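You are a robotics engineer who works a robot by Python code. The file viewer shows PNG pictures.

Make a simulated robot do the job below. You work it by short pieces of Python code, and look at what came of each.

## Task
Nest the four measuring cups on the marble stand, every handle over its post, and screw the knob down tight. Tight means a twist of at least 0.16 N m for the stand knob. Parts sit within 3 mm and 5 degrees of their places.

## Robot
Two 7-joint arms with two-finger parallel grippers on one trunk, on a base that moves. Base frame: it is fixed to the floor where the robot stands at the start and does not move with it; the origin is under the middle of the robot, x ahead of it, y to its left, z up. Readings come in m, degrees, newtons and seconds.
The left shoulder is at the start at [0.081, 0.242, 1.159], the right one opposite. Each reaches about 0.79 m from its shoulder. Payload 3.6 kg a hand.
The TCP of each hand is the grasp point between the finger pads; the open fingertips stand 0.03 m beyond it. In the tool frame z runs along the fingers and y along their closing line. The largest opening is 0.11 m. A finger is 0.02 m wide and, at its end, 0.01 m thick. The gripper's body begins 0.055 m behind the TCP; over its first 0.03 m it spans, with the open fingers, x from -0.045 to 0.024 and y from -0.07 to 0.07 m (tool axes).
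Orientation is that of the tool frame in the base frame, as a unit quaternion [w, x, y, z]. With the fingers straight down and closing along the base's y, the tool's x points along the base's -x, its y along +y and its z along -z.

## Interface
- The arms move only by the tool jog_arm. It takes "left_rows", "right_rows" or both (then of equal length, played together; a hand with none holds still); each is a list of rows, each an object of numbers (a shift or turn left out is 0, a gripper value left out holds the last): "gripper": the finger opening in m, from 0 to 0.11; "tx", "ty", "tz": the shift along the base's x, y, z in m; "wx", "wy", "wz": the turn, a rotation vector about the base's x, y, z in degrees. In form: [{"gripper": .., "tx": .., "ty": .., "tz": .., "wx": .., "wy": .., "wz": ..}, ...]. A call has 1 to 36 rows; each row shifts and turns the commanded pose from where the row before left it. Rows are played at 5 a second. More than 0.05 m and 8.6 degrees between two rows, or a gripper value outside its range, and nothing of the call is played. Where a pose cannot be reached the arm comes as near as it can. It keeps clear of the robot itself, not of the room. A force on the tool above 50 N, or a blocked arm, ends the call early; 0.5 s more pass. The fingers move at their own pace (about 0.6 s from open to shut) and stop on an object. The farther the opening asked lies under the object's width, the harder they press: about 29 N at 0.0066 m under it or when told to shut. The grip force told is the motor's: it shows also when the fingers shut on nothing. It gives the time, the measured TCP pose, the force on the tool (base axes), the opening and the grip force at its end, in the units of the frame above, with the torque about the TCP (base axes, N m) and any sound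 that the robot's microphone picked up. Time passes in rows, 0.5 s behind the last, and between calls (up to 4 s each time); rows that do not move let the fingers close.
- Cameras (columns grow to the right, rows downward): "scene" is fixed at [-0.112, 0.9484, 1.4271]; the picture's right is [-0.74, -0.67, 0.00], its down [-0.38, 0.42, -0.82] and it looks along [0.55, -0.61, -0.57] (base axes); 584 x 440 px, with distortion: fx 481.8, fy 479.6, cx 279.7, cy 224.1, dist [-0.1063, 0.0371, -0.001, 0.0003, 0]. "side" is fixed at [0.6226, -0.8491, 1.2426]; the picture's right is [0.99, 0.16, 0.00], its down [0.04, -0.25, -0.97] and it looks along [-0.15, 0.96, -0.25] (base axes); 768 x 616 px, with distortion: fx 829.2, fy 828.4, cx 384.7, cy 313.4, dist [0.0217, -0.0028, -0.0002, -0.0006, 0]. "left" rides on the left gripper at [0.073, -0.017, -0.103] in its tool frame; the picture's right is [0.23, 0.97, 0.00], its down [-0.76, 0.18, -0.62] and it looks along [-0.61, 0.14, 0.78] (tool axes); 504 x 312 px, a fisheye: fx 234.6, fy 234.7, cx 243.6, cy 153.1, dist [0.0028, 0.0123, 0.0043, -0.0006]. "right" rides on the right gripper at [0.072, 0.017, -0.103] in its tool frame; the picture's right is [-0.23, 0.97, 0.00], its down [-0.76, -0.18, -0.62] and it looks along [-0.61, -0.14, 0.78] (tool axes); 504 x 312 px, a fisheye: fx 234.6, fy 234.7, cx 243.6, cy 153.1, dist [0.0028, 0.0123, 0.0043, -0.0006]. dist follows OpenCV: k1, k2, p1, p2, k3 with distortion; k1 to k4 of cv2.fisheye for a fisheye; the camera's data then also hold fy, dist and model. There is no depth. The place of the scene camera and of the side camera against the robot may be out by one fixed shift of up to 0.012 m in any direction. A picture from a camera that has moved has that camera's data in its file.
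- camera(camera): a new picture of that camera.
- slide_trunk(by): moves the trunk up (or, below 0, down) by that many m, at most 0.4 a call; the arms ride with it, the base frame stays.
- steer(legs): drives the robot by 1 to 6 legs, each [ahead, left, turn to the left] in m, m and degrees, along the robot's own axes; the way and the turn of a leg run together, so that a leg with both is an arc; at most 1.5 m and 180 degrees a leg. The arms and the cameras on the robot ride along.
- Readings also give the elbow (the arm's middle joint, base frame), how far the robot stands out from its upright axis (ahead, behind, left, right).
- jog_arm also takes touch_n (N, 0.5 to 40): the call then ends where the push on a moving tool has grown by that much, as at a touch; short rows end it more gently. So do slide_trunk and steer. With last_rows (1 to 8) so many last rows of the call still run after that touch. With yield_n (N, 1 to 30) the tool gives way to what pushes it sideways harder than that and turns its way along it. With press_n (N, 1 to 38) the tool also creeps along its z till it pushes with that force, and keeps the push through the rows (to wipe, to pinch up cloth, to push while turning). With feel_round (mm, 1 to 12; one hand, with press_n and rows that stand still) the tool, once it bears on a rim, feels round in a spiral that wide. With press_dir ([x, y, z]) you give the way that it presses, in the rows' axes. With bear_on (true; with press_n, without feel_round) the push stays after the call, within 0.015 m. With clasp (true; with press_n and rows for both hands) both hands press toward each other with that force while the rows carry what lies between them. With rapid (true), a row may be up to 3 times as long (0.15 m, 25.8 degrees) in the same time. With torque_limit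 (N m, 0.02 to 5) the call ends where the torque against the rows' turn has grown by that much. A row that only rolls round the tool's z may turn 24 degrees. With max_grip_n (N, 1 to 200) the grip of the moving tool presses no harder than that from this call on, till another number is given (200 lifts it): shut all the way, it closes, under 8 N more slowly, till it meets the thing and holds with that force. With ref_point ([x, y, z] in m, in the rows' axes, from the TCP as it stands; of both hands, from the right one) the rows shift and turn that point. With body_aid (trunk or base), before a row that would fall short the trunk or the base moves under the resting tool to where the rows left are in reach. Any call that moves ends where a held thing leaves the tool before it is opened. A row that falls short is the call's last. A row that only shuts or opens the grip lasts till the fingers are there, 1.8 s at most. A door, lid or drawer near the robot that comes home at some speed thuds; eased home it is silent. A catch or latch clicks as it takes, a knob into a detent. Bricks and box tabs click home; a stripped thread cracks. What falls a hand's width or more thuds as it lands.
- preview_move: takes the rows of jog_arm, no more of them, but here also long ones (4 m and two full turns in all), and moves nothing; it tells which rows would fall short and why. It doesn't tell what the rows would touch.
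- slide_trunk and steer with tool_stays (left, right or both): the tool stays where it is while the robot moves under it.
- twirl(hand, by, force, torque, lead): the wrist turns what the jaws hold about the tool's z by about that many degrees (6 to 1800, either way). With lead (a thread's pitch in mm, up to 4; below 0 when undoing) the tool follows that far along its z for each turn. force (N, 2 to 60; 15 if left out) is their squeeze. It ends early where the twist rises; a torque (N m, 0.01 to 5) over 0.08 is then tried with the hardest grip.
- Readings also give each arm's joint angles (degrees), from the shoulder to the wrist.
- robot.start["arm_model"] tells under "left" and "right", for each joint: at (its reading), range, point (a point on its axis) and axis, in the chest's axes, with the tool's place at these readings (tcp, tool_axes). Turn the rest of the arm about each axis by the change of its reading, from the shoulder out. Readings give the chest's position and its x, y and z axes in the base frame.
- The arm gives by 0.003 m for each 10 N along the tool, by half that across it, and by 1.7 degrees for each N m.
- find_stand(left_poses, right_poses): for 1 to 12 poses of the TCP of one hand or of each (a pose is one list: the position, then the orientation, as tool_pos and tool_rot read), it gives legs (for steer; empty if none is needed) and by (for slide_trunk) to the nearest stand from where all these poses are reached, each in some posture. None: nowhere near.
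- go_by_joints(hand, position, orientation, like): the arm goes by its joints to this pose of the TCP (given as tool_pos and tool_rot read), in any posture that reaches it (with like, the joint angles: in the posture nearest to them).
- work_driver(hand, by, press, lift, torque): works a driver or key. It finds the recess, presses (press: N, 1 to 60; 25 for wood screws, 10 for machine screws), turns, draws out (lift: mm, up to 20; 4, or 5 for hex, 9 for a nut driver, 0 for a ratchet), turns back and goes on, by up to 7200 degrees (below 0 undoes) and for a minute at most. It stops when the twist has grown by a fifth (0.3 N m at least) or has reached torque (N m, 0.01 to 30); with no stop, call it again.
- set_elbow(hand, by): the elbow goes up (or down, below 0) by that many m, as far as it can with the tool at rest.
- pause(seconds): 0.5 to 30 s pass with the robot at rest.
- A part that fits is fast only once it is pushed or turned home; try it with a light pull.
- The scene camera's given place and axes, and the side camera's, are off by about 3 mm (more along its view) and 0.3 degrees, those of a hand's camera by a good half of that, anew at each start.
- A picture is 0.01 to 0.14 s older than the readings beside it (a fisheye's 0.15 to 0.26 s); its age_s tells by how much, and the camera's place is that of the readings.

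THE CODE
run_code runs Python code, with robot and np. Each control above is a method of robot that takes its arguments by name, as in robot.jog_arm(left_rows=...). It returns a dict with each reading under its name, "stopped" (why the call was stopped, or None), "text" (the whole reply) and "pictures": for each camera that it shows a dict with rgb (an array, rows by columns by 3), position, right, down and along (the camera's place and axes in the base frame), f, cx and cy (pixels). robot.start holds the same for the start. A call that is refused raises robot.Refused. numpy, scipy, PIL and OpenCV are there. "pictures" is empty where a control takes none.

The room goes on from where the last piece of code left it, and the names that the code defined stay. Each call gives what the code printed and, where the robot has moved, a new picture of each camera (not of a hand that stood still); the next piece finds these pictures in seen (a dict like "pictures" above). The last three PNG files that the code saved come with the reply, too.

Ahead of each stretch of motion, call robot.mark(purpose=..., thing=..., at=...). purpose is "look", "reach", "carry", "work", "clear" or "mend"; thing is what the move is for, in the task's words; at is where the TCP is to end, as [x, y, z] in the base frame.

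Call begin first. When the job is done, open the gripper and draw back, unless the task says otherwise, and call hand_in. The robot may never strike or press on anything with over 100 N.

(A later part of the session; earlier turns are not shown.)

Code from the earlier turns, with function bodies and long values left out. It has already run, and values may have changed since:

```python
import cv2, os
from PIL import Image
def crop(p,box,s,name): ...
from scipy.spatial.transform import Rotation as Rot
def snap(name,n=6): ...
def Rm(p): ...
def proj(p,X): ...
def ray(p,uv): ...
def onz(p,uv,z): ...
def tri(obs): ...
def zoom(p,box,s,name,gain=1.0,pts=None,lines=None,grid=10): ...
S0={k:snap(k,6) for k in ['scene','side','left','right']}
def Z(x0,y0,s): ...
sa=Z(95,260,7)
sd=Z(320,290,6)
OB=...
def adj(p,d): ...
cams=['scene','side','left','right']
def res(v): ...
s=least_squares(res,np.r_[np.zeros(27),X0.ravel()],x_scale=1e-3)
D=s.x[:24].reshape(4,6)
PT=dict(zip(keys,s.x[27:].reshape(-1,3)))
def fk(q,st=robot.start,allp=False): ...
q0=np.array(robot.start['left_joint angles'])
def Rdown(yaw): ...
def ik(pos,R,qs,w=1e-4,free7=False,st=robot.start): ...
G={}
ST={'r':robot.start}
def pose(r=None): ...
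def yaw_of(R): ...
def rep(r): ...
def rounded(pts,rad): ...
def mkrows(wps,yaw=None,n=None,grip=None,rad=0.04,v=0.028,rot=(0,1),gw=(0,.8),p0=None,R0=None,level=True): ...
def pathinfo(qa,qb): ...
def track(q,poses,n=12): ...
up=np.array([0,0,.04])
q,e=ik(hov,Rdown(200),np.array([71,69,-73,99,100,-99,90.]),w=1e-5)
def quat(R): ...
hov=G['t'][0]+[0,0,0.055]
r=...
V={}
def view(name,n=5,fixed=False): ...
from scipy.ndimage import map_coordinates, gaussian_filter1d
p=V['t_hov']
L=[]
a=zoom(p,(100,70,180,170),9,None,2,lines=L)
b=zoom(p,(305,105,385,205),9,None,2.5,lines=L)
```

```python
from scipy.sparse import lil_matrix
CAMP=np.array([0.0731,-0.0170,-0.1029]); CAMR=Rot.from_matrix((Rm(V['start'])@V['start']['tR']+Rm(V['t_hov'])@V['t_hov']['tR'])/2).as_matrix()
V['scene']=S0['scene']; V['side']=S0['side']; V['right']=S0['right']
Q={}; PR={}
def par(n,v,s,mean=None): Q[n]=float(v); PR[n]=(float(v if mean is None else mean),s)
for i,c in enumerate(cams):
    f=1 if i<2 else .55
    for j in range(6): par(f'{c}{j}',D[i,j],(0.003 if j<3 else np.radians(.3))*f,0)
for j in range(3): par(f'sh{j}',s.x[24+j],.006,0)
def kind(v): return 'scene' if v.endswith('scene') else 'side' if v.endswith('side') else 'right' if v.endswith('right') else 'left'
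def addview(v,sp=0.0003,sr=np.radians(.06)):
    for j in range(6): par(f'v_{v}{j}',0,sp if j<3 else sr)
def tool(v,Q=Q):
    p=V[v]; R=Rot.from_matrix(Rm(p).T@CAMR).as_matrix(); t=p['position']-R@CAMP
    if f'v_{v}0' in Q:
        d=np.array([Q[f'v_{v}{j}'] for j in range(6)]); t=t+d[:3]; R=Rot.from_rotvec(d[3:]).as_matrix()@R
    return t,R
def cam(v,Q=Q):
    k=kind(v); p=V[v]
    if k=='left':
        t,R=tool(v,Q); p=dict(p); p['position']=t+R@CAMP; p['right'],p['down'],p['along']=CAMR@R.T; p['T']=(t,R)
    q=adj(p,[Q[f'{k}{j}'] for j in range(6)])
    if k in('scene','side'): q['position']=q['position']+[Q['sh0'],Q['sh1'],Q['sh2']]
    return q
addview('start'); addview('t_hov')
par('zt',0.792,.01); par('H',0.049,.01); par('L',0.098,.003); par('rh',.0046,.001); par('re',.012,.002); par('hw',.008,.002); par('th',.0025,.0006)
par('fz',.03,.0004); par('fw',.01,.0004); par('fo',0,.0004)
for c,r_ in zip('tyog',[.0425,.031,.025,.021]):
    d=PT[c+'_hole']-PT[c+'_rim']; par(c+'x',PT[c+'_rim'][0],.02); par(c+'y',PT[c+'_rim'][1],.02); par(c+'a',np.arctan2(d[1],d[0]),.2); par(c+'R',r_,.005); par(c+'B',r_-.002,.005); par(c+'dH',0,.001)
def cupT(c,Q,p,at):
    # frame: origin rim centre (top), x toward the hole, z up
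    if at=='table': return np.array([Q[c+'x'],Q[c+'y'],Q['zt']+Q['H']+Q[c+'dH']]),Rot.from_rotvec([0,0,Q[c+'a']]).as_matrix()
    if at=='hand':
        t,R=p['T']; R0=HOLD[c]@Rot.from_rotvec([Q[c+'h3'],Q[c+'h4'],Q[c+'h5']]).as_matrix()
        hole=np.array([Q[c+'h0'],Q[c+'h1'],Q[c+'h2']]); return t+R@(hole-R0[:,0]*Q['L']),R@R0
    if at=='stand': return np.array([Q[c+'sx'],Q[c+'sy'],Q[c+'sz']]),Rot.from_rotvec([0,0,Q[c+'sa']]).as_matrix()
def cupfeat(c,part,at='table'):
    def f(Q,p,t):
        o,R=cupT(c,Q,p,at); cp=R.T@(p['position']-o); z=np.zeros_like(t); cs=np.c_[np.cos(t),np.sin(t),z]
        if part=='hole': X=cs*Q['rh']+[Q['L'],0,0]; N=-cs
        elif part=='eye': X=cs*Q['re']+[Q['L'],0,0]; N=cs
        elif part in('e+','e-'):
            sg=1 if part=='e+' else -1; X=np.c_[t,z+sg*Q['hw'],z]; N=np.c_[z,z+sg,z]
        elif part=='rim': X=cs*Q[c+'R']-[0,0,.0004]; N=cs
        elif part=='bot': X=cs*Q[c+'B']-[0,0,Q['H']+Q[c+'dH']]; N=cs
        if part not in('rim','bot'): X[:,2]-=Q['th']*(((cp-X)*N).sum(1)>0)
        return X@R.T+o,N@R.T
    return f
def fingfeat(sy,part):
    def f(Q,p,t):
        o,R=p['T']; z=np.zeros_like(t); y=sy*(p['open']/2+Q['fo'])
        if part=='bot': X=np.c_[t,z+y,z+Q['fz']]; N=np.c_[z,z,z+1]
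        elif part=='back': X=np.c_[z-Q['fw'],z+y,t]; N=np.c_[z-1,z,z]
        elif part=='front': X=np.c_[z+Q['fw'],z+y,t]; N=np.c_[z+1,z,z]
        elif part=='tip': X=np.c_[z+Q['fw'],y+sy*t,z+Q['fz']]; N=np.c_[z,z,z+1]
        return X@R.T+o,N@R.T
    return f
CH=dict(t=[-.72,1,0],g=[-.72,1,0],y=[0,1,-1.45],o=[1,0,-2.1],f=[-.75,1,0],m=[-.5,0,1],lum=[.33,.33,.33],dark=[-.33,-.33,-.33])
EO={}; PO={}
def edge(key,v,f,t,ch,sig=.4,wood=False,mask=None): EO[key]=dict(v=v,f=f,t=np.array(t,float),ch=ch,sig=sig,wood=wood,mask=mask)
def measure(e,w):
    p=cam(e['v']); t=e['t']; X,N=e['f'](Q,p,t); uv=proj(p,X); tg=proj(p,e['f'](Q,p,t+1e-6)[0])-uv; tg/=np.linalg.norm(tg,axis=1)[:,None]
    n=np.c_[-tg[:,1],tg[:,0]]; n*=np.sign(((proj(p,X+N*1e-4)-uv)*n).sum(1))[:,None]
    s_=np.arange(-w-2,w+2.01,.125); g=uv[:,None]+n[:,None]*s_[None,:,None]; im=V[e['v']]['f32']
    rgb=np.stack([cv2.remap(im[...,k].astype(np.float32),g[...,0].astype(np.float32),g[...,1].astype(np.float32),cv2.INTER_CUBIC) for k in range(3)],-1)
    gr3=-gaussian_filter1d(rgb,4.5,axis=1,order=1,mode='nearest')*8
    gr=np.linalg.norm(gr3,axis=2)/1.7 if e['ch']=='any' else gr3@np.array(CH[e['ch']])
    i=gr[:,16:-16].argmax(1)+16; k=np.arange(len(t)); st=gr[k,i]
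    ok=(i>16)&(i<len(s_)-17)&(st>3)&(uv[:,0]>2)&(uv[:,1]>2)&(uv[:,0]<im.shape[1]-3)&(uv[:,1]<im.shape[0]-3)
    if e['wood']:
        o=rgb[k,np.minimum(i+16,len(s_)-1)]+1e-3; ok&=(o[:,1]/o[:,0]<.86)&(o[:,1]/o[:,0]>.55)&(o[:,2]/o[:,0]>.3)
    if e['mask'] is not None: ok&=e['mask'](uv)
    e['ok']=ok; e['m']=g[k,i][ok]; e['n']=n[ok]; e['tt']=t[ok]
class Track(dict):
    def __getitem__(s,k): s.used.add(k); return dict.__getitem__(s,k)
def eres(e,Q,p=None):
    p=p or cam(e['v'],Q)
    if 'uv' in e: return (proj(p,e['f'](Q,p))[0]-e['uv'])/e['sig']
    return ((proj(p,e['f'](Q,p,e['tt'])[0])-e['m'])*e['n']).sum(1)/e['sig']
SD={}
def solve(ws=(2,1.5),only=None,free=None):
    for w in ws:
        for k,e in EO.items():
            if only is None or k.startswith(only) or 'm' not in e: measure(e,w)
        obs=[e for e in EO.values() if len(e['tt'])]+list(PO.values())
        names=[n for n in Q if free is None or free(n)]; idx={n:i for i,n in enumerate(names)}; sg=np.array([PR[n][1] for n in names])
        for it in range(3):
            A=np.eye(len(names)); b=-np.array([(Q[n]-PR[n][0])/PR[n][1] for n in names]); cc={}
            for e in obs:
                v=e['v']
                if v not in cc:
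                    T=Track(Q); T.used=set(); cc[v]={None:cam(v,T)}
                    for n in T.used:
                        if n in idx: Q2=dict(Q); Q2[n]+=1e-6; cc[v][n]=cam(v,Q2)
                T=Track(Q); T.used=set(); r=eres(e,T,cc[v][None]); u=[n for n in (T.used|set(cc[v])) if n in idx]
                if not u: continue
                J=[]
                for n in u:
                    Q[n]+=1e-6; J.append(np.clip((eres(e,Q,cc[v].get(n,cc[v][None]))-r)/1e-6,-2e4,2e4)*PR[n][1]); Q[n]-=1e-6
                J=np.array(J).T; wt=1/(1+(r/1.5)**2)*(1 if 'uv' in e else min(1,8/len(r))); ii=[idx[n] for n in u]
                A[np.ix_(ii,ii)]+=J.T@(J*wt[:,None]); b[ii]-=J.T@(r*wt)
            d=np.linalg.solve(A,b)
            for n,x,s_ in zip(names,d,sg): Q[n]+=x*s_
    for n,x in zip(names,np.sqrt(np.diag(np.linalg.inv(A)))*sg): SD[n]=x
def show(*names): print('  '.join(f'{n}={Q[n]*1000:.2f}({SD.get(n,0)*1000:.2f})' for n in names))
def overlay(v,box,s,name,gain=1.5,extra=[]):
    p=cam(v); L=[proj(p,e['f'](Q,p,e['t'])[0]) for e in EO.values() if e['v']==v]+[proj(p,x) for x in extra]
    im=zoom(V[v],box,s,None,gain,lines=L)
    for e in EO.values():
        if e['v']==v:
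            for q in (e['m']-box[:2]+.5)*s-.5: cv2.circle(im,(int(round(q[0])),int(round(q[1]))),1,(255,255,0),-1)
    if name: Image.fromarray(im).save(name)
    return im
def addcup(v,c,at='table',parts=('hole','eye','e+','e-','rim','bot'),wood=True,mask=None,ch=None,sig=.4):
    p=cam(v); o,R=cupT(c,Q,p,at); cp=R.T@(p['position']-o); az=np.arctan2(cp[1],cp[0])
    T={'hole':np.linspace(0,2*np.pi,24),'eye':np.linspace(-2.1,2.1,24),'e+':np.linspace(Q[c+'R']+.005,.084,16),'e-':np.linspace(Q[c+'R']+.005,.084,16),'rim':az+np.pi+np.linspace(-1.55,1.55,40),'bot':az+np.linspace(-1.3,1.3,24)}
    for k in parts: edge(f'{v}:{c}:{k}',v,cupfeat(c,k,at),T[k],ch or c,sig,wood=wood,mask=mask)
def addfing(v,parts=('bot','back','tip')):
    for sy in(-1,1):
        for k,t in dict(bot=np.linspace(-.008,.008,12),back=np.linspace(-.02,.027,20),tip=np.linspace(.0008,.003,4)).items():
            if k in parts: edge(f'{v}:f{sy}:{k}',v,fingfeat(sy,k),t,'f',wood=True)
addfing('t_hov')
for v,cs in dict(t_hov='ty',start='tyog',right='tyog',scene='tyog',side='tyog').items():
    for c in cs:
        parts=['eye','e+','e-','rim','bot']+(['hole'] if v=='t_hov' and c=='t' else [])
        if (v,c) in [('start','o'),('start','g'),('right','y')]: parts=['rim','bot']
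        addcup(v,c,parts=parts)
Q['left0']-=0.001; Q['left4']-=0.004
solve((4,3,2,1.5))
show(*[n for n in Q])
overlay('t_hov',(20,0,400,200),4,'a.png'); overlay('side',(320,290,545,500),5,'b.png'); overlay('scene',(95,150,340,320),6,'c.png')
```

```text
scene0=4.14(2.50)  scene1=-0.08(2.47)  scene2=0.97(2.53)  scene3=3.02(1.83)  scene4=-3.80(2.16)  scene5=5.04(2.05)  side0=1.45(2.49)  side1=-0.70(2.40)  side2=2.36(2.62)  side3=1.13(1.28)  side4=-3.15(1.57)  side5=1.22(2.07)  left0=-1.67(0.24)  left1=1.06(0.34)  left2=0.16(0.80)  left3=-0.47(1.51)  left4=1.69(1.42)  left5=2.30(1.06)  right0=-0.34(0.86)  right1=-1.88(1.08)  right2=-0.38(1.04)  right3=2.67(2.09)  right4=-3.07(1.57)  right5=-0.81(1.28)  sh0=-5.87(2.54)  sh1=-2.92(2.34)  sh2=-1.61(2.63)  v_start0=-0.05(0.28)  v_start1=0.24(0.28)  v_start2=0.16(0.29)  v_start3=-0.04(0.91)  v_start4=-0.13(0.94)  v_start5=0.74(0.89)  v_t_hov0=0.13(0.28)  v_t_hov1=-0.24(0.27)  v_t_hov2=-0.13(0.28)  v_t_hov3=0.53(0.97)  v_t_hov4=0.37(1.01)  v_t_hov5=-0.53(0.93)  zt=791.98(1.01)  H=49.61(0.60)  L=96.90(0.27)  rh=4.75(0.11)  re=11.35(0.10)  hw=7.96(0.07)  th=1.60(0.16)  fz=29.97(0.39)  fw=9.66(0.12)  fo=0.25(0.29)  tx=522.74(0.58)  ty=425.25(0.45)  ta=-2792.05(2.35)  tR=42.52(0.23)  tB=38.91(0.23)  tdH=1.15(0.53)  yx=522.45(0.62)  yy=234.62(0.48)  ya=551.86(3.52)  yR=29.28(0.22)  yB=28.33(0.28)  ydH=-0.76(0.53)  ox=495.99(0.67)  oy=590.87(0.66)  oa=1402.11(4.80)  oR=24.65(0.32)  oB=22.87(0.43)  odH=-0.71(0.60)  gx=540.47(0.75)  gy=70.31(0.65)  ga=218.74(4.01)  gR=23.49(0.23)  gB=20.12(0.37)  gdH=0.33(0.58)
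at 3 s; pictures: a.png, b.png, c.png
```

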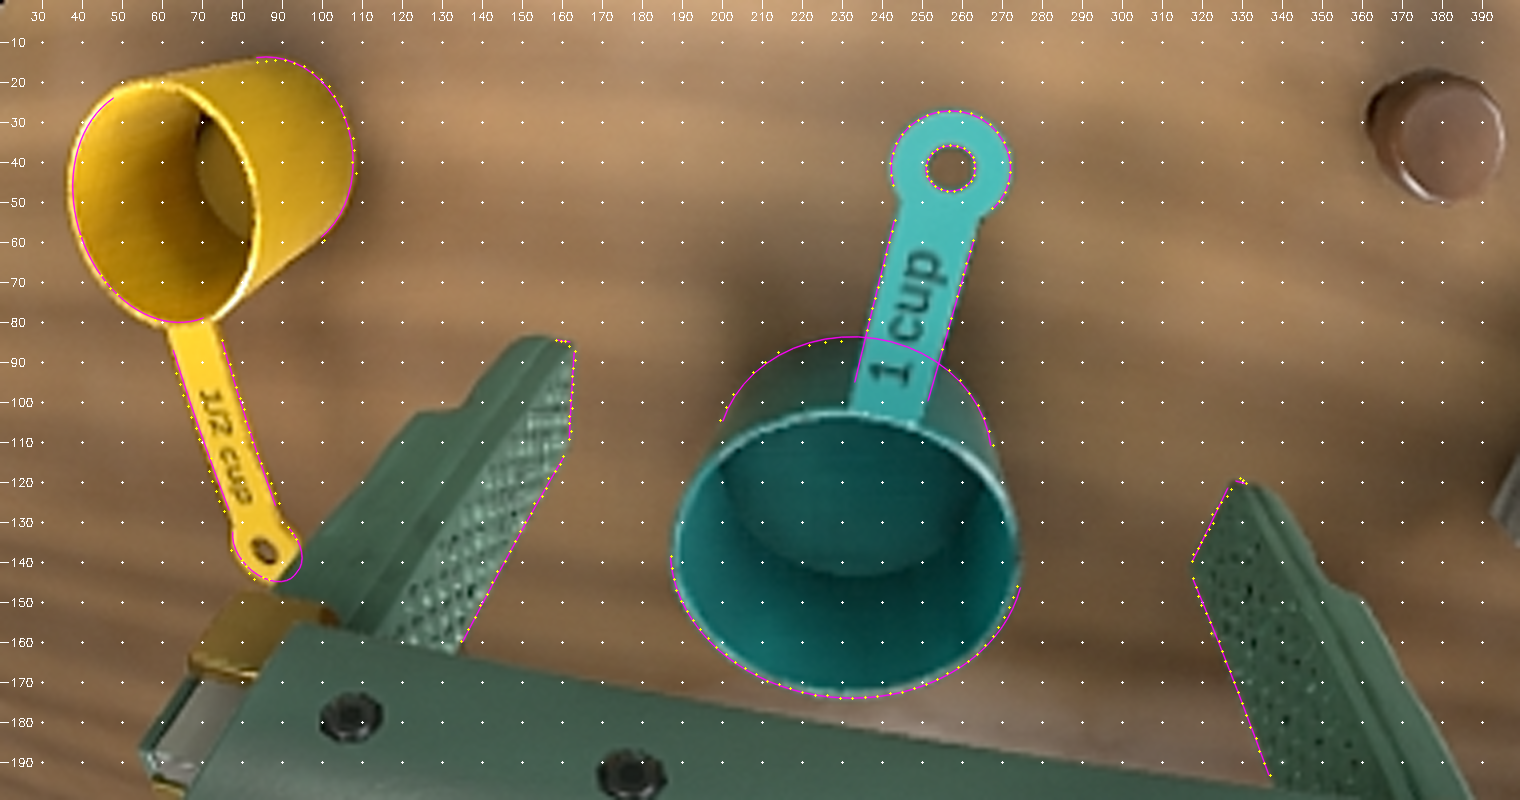

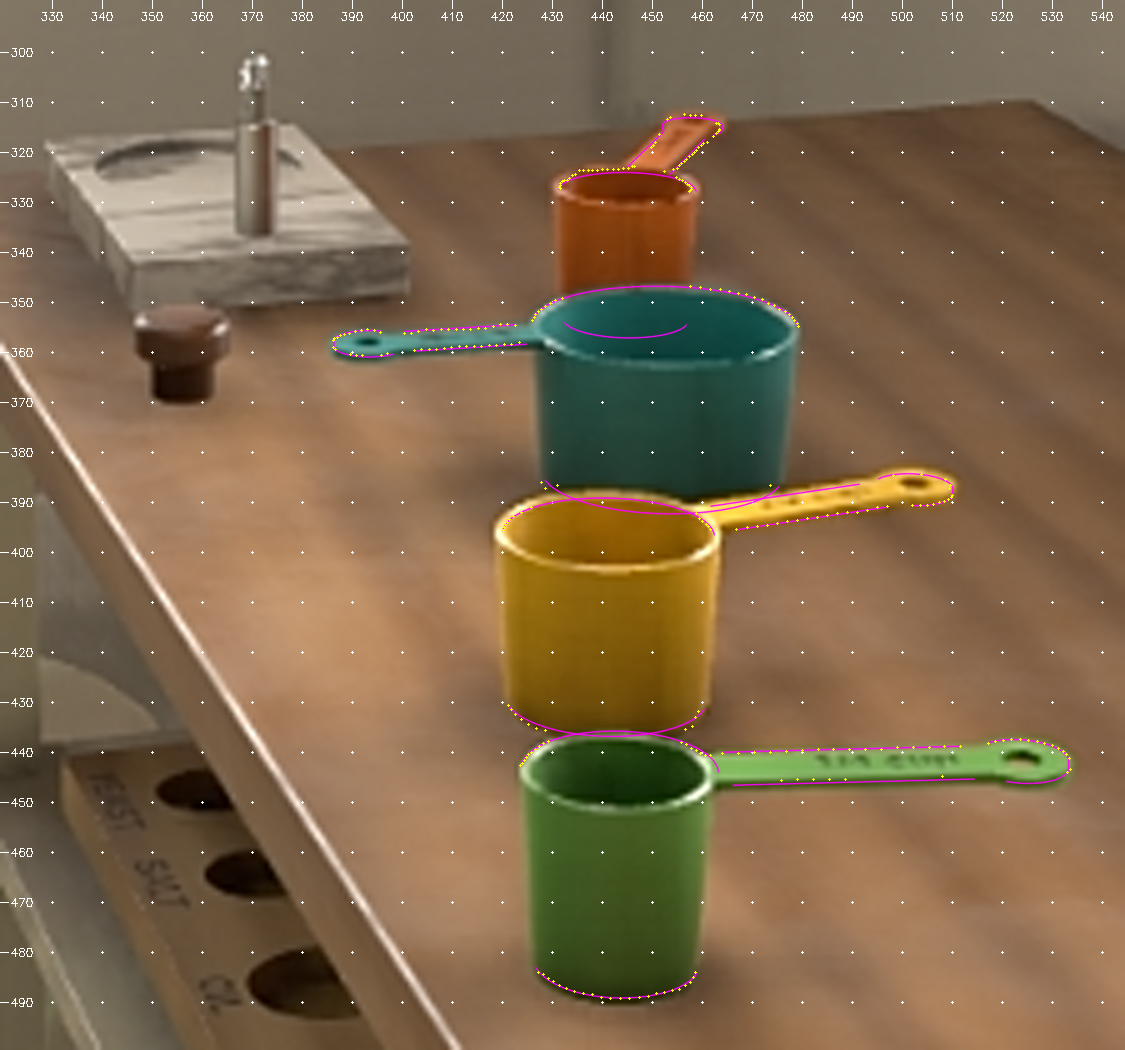

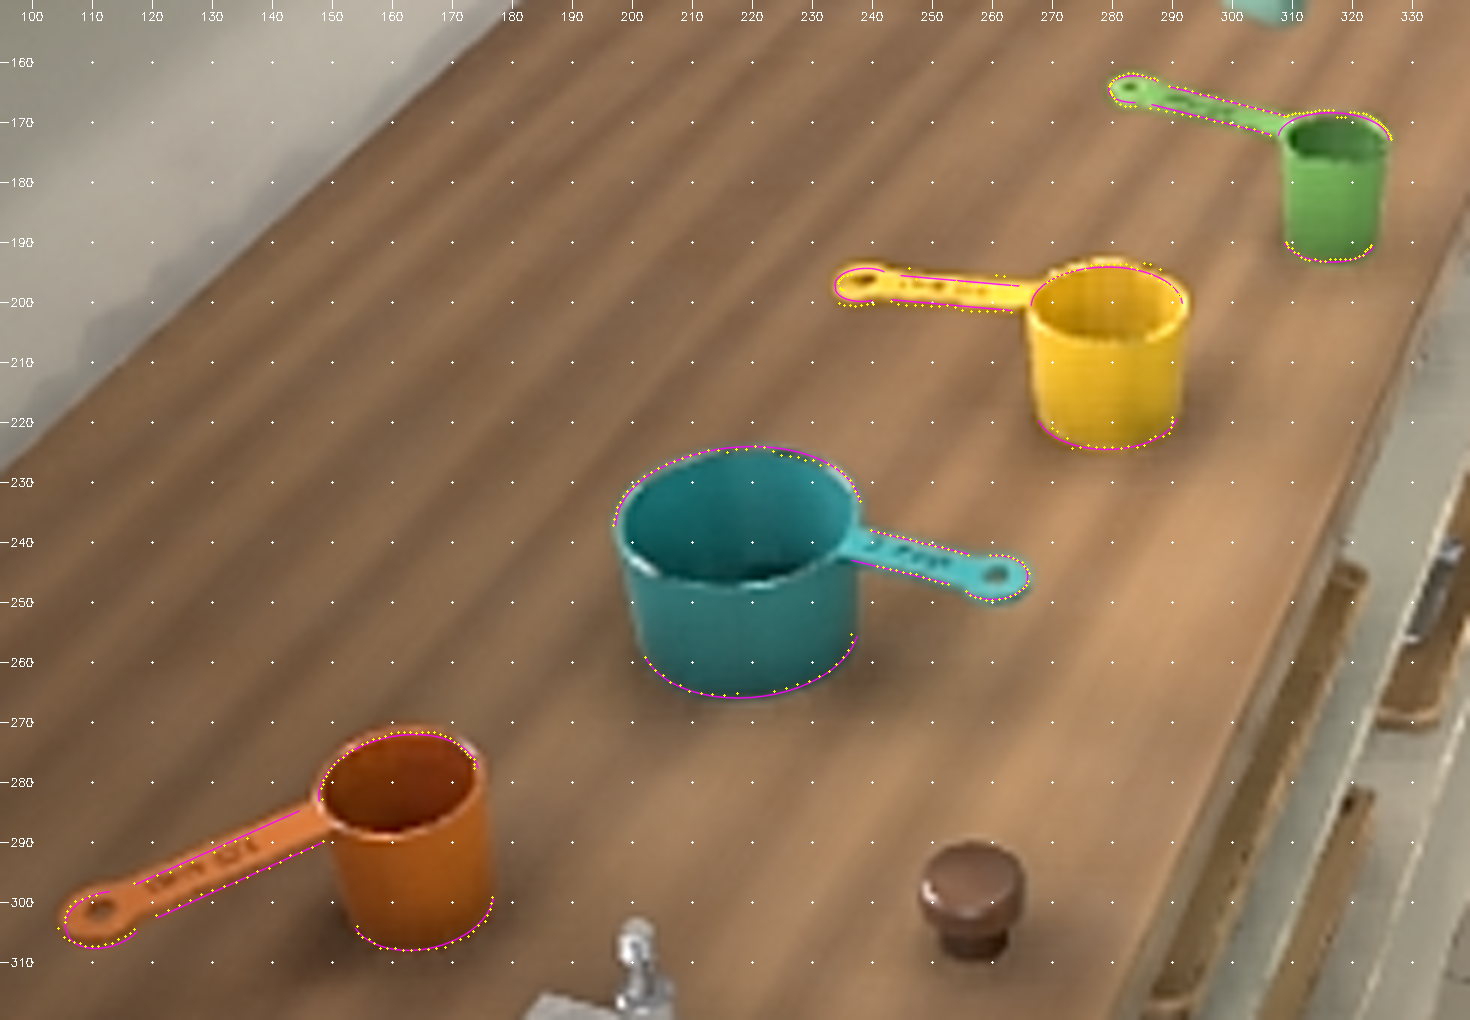

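```python
CH.update(y=[.3,.8,-.3],o=[1.2,-.4,-.6],t=[-.35,.9,0],g=[-.35,.9,0],tb=[-.72,1,0],gb=[-.72,1,0],yb=[0,1,-1.45],ob=[1,0,-2.1])
def measure(e,w):
    p=cam(e['v']); t=e['t']; X,N=e['f'](Q,p,t); uv=proj(p,X); tg=proj(p,e['f'](Q,p,t+1e-6)[0])-uv; tg/=np.linalg.norm(tg,axis=1)[:,None]
    n=np.c_[-tg[:,1],tg[:,0]]; n*=np.sign(((proj(p,X+N*1e-4)-uv)*n).sum(1))[:,None]
    s_=np.arange(-w-3,w+3.01,.125); g=uv[:,None]+n[:,None]*s_[None,:,None]; im=V[e['v']]['f32']
    rgb=np.stack([cv2.remap(im[...,k].astype(np.float32),g[...,0].astype(np.float32),g[...,1].astype(np.float32),cv2.INTER_CUBIC) for k in range(3)],-1).clip(0,255)
    lin=(rgb/255)**2.2; lin=lin/(lin.mean((1,2),keepdims=True)+1e-4)**.55*116
    gr3=-gaussian_filter1d(lin,4.5,axis=1,order=1,mode='nearest')*8
    gr=np.linalg.norm(gr3,axis=2)/1.7 if e['ch']=='any' else gr3@np.array(CH[e['ch']])
    i=gr[:,24:-24].argmax(1)+24; k=np.arange(len(t)); st=gr[k,i]
    ok=(i>24)&(i<len(s_)-25)&(st>3)&(uv[:,0]>2)&(uv[:,1]>2)&(uv[:,0]<im.shape[1]-3)&(uv[:,1]<im.shape[0]-3)
    if e['wood']:
        o=rgb[k,np.minimum(i+22,len(s_)-1)]+1e-3; ok&=(o[:,1]/o[:,0]<.9)&(o[:,1]/o[:,0]>.55)&(o[:,2]/o[:,0]>.2)
    if e['mask'] is not None: ok&=e['mask'](uv)
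    e['ok']=ok; e['m']=g[k,i][ok]; e['n']=n[ok]; e['tt']=t[ok]
for k,e in EO.items():
    if k.endswith(':bot') and ':f' not in k: e['ch']=k.split(':')[1]+'b'; e['sig']=.7
for c in 'tyog': PR[c+'dH']=(0,.0004)
PR['th']=(.0025,.0003)
# stand: frame at post, x from the well to the post
par('px',.358,.01); par('py',.608,.01); par('pa',np.radians(-66.5),.1); par('zs',.813,.01); par('zp',.881,.01); par('zc',.859,.01); par('s1',.027,.01); par('s2',.149,.01); par('sw',.0515,.01); par('rw',.041,.004); par('rp',.0035,.001); par('rc',.007,.002); par('dL',0,.001)
def standT(Q): return np.array([Q['px'],Q['py'],0]),Rot.from_rotvec([0,0,Q['pa']]).as_matrix()
def standfeat(part,zn='zs'):
    def f(Q,p,t):
        o,R=standT(Q); z=np.zeros_like(t); cs=np.c_[np.cos(t),np.sin(t),z]; cp=R.T@(p['position']-o); az=np.arctan2(cp[1],cp[0])
        if part=='front': X=np.c_[z+Q['s1'],t,z+Q[zn]]; N=np.c_[z+1,z,z]
        elif part=='back': X=np.c_[z-Q['s2'],t,z+Q[zn]]; N=np.c_[z-1,z,z]
        elif part=='s+': X=np.c_[t,z+Q['sw'],z+Q[zn]]; N=np.c_[z,z+1,z]
        elif part=='s-': X=np.c_[t,z-Q['sw'],z+Q[zn]]; N=np.c_[z,z-1,z]
        elif part=='well': X=cs*Q['rw']+[-Q['L']-Q['dL'],0,Q['zs']]; N=-cs
        elif part[:3] in('col','pin'):
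            a=az+(np.pi/2 if part[3]=='+' else -np.pi/2); N=np.c_[z+np.cos(a),z+np.sin(a),z]; X=N*Q['rc' if part[:3]=='col' else 'rp']+np.c_[z,z,t]
        elif part=='foot': X=cs*Q['rc']+[0,0,Q['zs']]; N=cs
        elif part=='ptop': X=cs*Q['rp']+[0,0,Q['zp']]; N=cs
        elif part=='ctop': X=cs*Q['rc']+[0,0,Q['zc']]; N=cs
        return X@R.T+o,N@R.T
    return f
def addstand(v,parts,mask=None,sig=.4):
    p=cam(v); o,R=standT(Q); cp=R.T@(p['position']-o); az=np.arctan2(cp[1],cp[0])
    for k in parts:
        if k in('front','back','s+','s-'):
            t=np.linspace(-.047,.047,25) if k in('front','back') else np.linspace(-.144,.022,40)
            X,N=standfeat(k)(Q,p,t); facing=((p['position']-X[0])@N[0])>0
            edge(f'{v}:S:{k}',v,standfeat(k),t,'lum',sig,mask=mask)
            if facing and ((p['position']-X[0])@N[0])>.08: edge(f'{v}:S:{k}b',v,standfeat(k,'zt'),t,'m',sig*2,mask=mask)
        elif k=='well': edge(f'{v}:S:{k}',v,standfeat(k),az+np.pi+np.linspace(-1.1,1.1,30),'lum',sig,mask=mask)
        elif k=='col':
            for s_ in '+-': edge(f'{v}:S:col{s_}',v,standfeat('col'+s_),np.linspace(.817,.853,14),'dark',sig,mask=mask)
        elif k=='foot': edge(f'{v}:S:{k}',v,standfeat(k),az+np.linspace(-1.2,1.2,10),'dark',sig,mask=mask)
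def point(key,v,f,uv,sig=.5): PO[key]=dict(v=v,f=f,uv=np.array(uv,float),sig=sig)
ptop=lambda Q,p:np.array([Q['px'],Q['py'],Q['zp']]); ctop=lambda Q,p:np.array([Q['px'],Q['py'],Q['zc']])
vn=dict(scene='scene',side='side',left='start',right='right')
for c,uv in OB['post'].items(): point('post'+c,vn[c],ptop,uv,.7)
point('post_th','t_hov',ptop,[465.3,137.7],.7); point('ctop_th','t_hov',ctop,[452.4,124.8],.6); point('ctop_side','side',ctop,sd(306,148),.7); point('ctop_sc','scene',ctop,sa(753,388),.7)
par('kx',.354,.01); par('ky',.485,.01); par('kz',.817,.01)
ktop=lambda Q,p:np.array([Q['kx'],Q['ky'],Q['kz']])
for c,uv in OB['knob'].items(): point('knob'+c,vn[c],ktop,uv,.6)
point('knob_th','t_hov',ktop,Z(100,0,5)(1410,172),.6)
def corner(k):
    def f(Q,p):
        o,R=standT(Q); return o+R@[Q['s1'] if k in'AB' else -Q['s2'],Q['sw']*(1 if k in 'AD' else -1),Q['zs']]
    return f
for k in 'ABCD':
    for c,uv in OB[k].items(): point(k+c,vn[c],corner(k),uv,.7)
for k,uv in dict(A=[399,135.8],B=[436,62],C=[500,101.5],D=[466.5,155]).items(): point(k+'th','t_hov',corner(k),uv,.7)
def holept(c,at='table'):
    def f(Q,p):
        o,R=cupT(c,Q,p,at); return o+R@[Q['L'],0,-Q['th']/2]
    return f
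for c in 'tyog':
    for k,uv in OB[c+'_hole'].items(): point(c+'hole'+k,vn[k],holept(c),uv,.7)
solve((2,))
addstand('t_hov',['front','back','s+','s-','well','col','foot']); addstand('start',['front','back','s+','s-','well','col','foot']); addstand('scene',['front','back','s+','s-','well','foot'])
solve((2,1.5,1.5))
show(*[n for n in Q])
overlay('t_hov',(20,0,504,200),3,'a.png'); overlay('side',(320,290,545,500),4,'b.png'); overlay('scene',(95,150,340,430),4,'c.png')
```

```text
scene0=2.75(2.36)  scene1=-0.09(2.39)  scene2=1.15(2.37)  scene3=2.06(1.56)  scene4=-3.24(1.57)  scene5=3.97(1.83)  side0=-0.29(2.37)  side1=-1.59(2.30)  side2=1.92(2.53)  side3=-2.12(1.01)  side4=0.06(1.38)  side5=0.89(1.78)  left0=-1.28(0.19)  left1=1.68(0.33)  left2=-0.45(0.79)  left3=0.13(1.36)  left4=0.24(1.12)  left5=0.84(0.91)  right0=-0.37(0.84)  right1=-1.99(1.06)  right2=0.18(1.02)  right3=1.88(2.08)  right4=-1.53(1.58)  right5=-1.78(1.25)  sh0=-8.07(2.29)  sh1=-1.62(2.29)  sh2=1.93(2.46)  v_start0=-0.06(0.28)  v_start1=0.33(0.27)  v_start2=0.16(0.28)  v_start3=0.92(0.82)  v_start4=0.11(0.92)  v_start5=0.43(0.79)  v_t_hov0=0.13(0.28)  v_t_hov1=-0.33(0.27)  v_t_hov2=-0.12(0.28)  v_t_hov3=-1.02(0.83)  v_t_hov4=-0.37(0.94)  v_t_hov5=0.24(0.81)  zt=792.81(0.93)  H=50.24(0.39)  L=97.23(0.24)  rh=4.92(0.11)  re=11.18(0.09)  hw=7.61(0.07)  th=0.89(0.13)  fz=30.01(0.39)  fw=9.80(0.11)  fo=0.23(0.29)  tx=523.06(0.55)  ty=425.11(0.41)  ta=-2792.99(2.46)  tR=42.71(0.22)  tB=40.29(0.30)  tdH=0.23(0.25)  yx=522.60(0.59)  yy=234.80(0.46)  ya=553.64(3.18)  yR=30.98(0.19)  yB=28.27(0.31)  ydH=-0.03(0.23)  ox=496.90(0.62)  oy=591.35(0.59)  oa=1388.24(4.17)  oR=26.87(0.27)  oB=22.90(0.50)  odH=-0.32(0.30)  gx=540.11(0.72)  gy=70.12(0.63)  ga=231.22(4.19)  gR=23.78(0.24)  gB=21.30(0.48)  gdH=0.13(0.28)  px=358.36(0.50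)  py=607.69(0.54)  pa=-1162.97(1.79)  zs=812.97(0.89)  zp=880.16(1.06)  zc=855.67(1.08)  s1=26.35(0.25)  s2=149.31(0.37)  sw=51.56(0.13)  rw=41.42(0.25)  rp=3.50(1.00)  rc=7.77(0.10)  dL=0.56(0.39)  kx=353.96(0.67)  ky=483.73(0.74)  kz=816.82(1.24)
at 3 s; pictures: a.png, b.png, c.png
```

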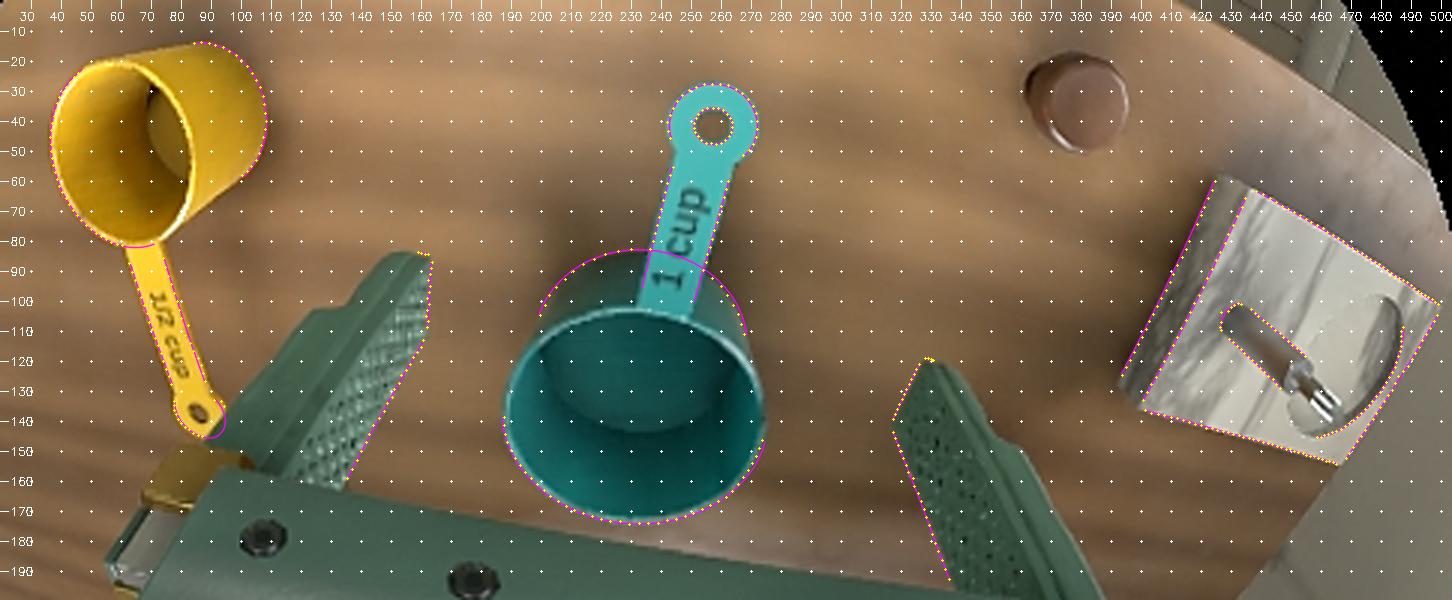

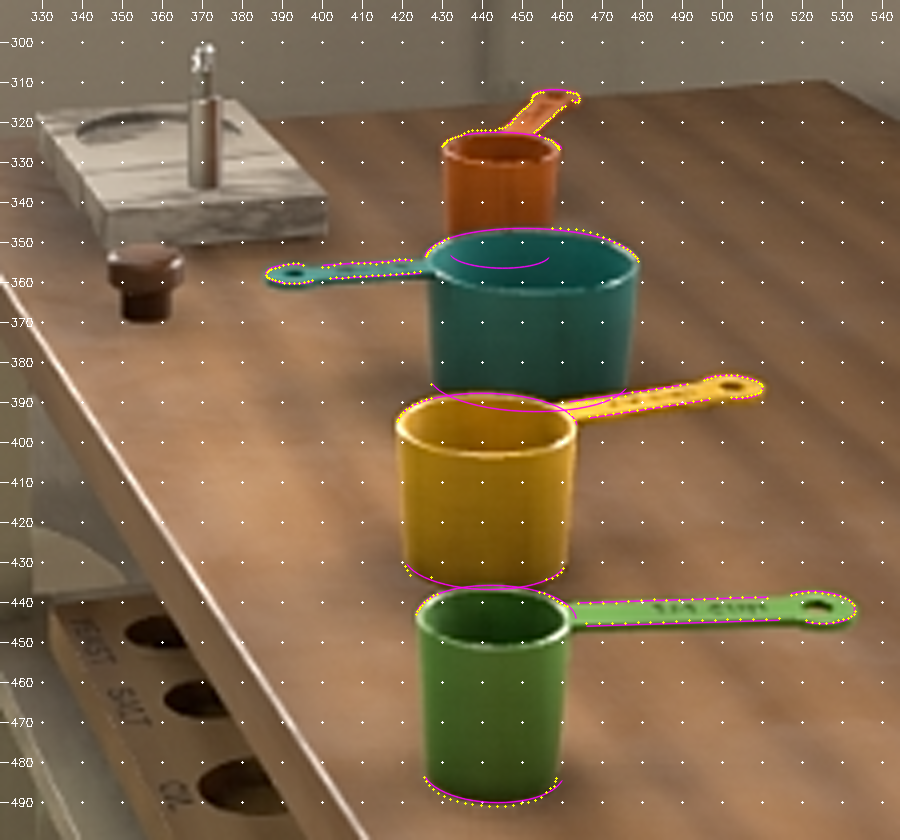

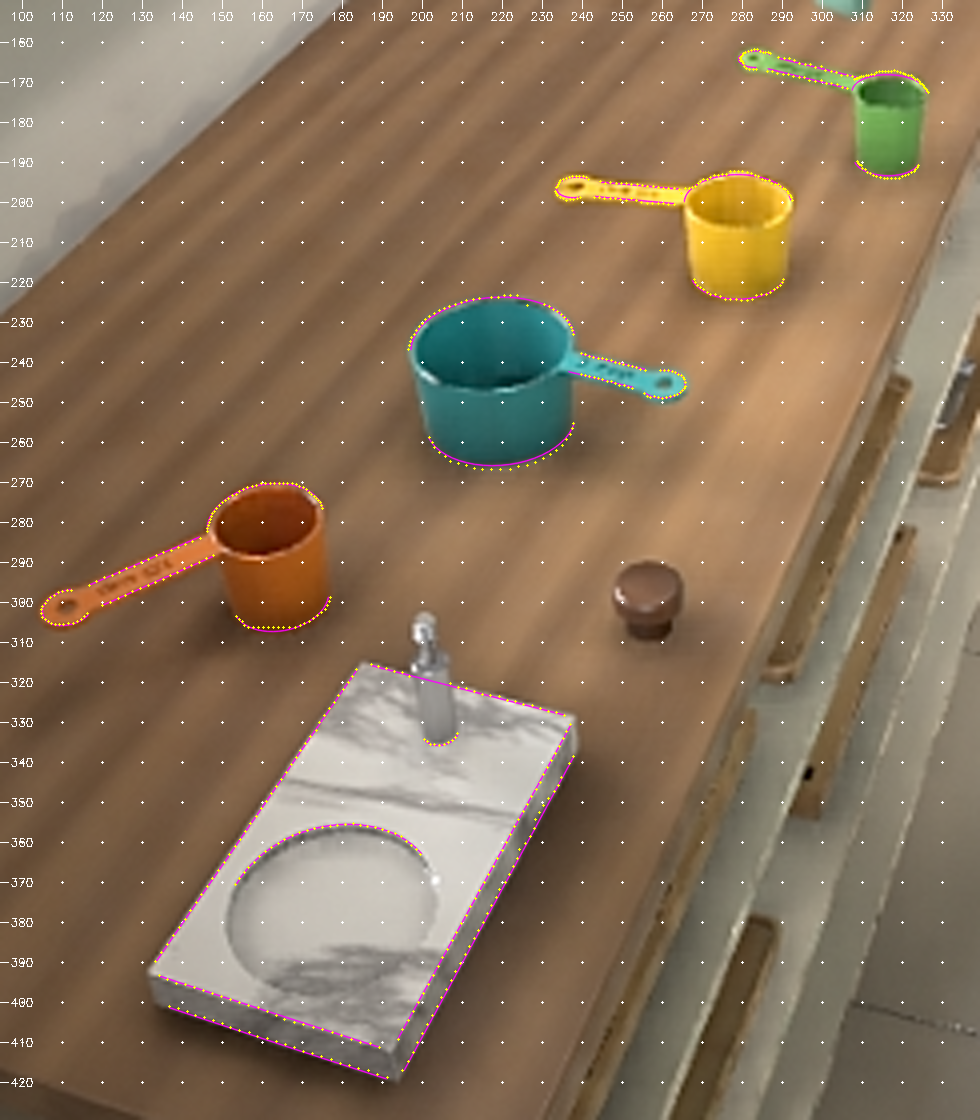

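```python
def grasp_of(c,d=0.036,depth=0.006):
    o,R=cupT(c,Q,None,'table'); g=o+R[:,0]*(Q['L']-d); g[2]+=0.03-depth-0.0005; return g,np.degrees(Q[c+'a'])%360
g,yw=grasp_of('t'); t0,R0=tool('t_hov'); print(g,yw,t0,yaw_of(R0)%360)
rows=mkrows([g+[0,0,.02],g],yaw=yw,n=7,grip=0.03,p0=t0,R0=R0,rad=.02,gw=(0,.7))
r=rep(robot.jog_arm(left_rows=rows))
p=view('t_at'); addview('t_at'); print(tool('t_at')[0],yaw_of(tool('t_at')[1])%360)
addcup('t_at','t',parts=('hole','eye','e+','e-')); addfing('t_at',('tip',))
addcup('t_at','y',parts=('rim','bot','e+','e-')); addstand('t_at',['front','s+','s-','col','foot'])
solve((2.5,1.5),only='t_at'); show(*[n for n in Q if n.startswith(('left','v_t','t','z','p'))],'H','L','hw','rh','re')
overlay('t_at',(0,0,504,220),3,'a.png',2);
```

```text
[0.46551064 0.40419645 0.8667823 ] 199.97330663257608 [0.46783809 0.40502213 0.92017246] 200.28422836785953
t 4.9 stop None pos [0.4661 0.4046 0.8668] yaw 199.58 z [-0.0016 -0.0023 -1.    ] open 0.03 gf 0.1 F [-0.5, -0.4, 0.0] T [-0.02, 0.03, 0.03] q [51.2, 64.4, -45.8, 100.1, 107.9, -112.1, 83.9] elbow [0.1974, 0.5124, 1.0571]
  >> left joints allow a turn about the tool's z of: [270.0, -90.0]
[0.46728032 0.40404124 0.86695123] 199.654099353329
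left0=-1.15(0.18)  left1=1.58(0.31)  left2=-0.46(0.79)  left3=-0.42(1.20)  left4=-0.52(1.07)  left5=0.40(0.88)  v_t_hov0=0.46(0.22)  v_t_hov1=-0.54(0.23)  v_t_hov2=-0.36(0.21)  v_t_hov3=-0.85(0.77)  v_t_hov4=-0.56(0.91)  v_t_hov5=-0.43(0.71)  zt=792.51(0.86)  th=0.77(0.12)  tx=523.60(0.49)  ty=424.92(0.38)  ta=-2793.76(2.45)  tR=42.84(0.21)  tB=40.38(0.29)  tdH=0.16(0.25)  px=358.90(0.44)  py=607.89(0.48)  pa=-1163.24(1.64)  zs=812.26(0.83)  zp=879.58(1.02)  zc=855.08(1.04)  v_t_at0=-0.34(0.23)  v_t_at1=0.24(0.24)  v_t_at2=0.27(0.22)  v_t_at3=-0.52(0.84)  v_t_at4=-0.16(0.95)  v_t_at5=1.20(0.72)  H=50.11(0.35)  L=97.35(0.23)  hw=7.60(0.06)  rh=4.92(0.11)  re=11.21(0.09)
at 5 s; pictures: scene, left, side, a.png
```

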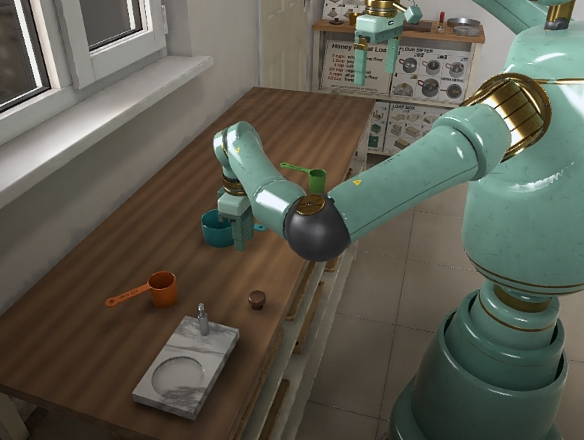

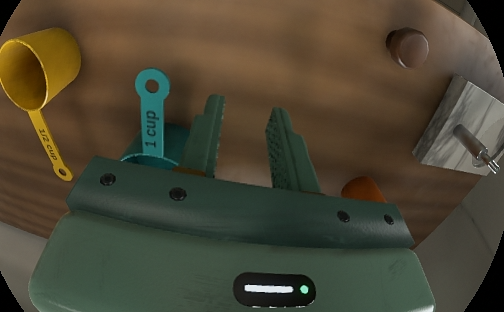

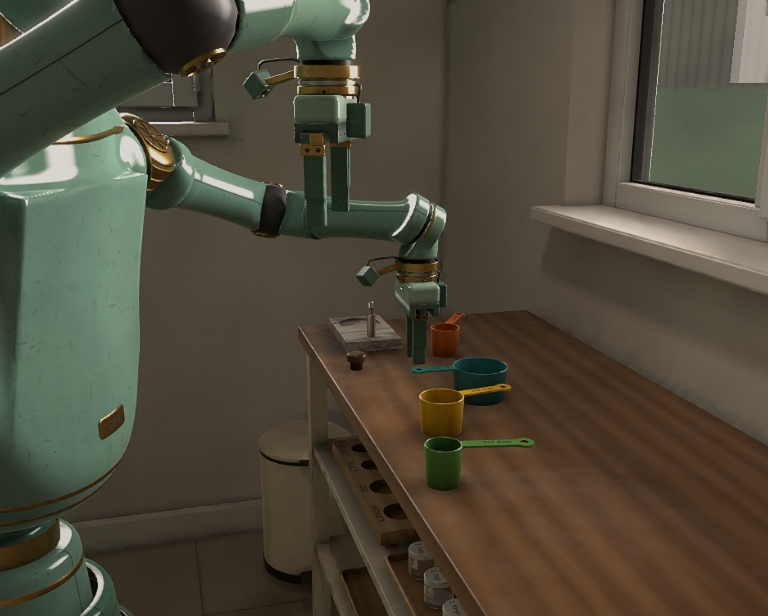

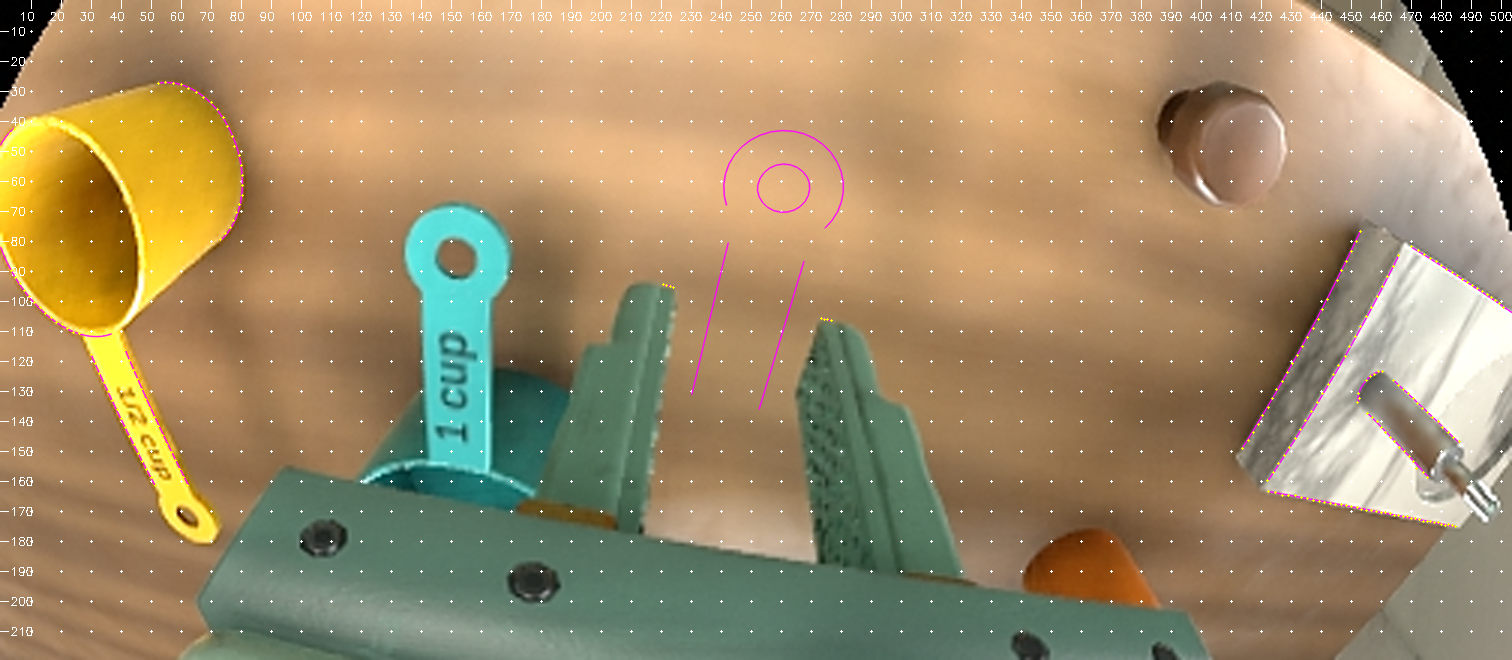

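```python
for k in [k for k in EO if k.startswith('t_at:t:')]: del EO[k]
_cupT=cupT
def cupT(c,Q,p,at):
    if at.startswith('tab') and at!='table':
        return np.array([Q[c+at+'x'],Q[c+at+'y'],Q['zt']+Q['H']+Q[c+'dH']]),Rot.from_rotvec([0,0,Q[c+at+'a']]).as_matrix()
    return _cupT(c,Q,p,at)
AT={c:'table' for c in 'tyog'}
def grasp_of(c,d=0.036,depth=0.006):
    o,R=cupT(c,Q,None,AT[c]); g=o+R[:,0]*(Q['L']-d); g[2]+=0.03-depth-0.0005; return g,yaw_of(R)%360
V['t_at_scene']=snap('scene',3); V['t_at_side']=snap('side',3)
h=onz(cam('t_at'),[151.5,85.5],.8415)[0]; b=onz(cam('t_at'),[153,153],.8425)[0]; u=(h-b)/np.linalg.norm(h-b); o=h-u*Q['L']
par('ttab2x',o[0],.02); par('ttab2y',o[1],.02); par('ttab2a',np.arctan2(u[1],u[0]),.2); AT['t']='tab2'
addcup('t_at','t','tab2',parts=('hole','eye','e+','e-')); addcup('t_at_side','t','tab2',parts=('eye','e+','e-','rim','bot')); addcup('t_at_scene','t','tab2',parts=('rim','bot'),mask=lambda uv:uv[:,0]<216)
solve((3,2,1.5),only='t_at'); show('ttab2x','ttab2y','ttab2a','tx','ty','ta','zt','H','L','px','py')
print(grasp_of('t'),tool('t_at')[0])
overlay('t_at',(0,0,504,220),3,'a.png',2)
def cupcurves(c,at=None,v='t_at'):
    at=at or AT[c]; T={'hole':np.linspace(0,6.29,24),'eye':np.linspace(-2.3,2.3,24),'e+':np.linspace(Q[c+'R'],.088,8),'e-':np.linspace(Q[c+'R'],.088,8),'rim':np.linspace(0,6.29,60)}
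    return [cupfeat(c,k,at)(Q,cam(v),t)[0] for k,t in T.items()]
overlay('t_at_side',(320,290,545,500),5,'b.png',extra=cupcurves('y')+cupcurves('o')+cupcurves('g'));
```

```text
ttab2x=569.18(0.53)  ttab2y=377.88(0.47)  ttab2a=-2775.67(4.48)  tx=523.54(0.48)  ty=424.93(0.37)  ta=-2793.75(2.44)  zt=792.49(0.85)  H=50.10(0.34)  L=97.35(0.22)  px=358.88(0.44)  py=607.92(0.48)
(array([0.51189541, 0.35592656, 0.86633342]), np.float64(200.96593888356506)) [0.4669796  0.40427296 0.86721612]
at 5 s; pictures: a.png, b.png
```

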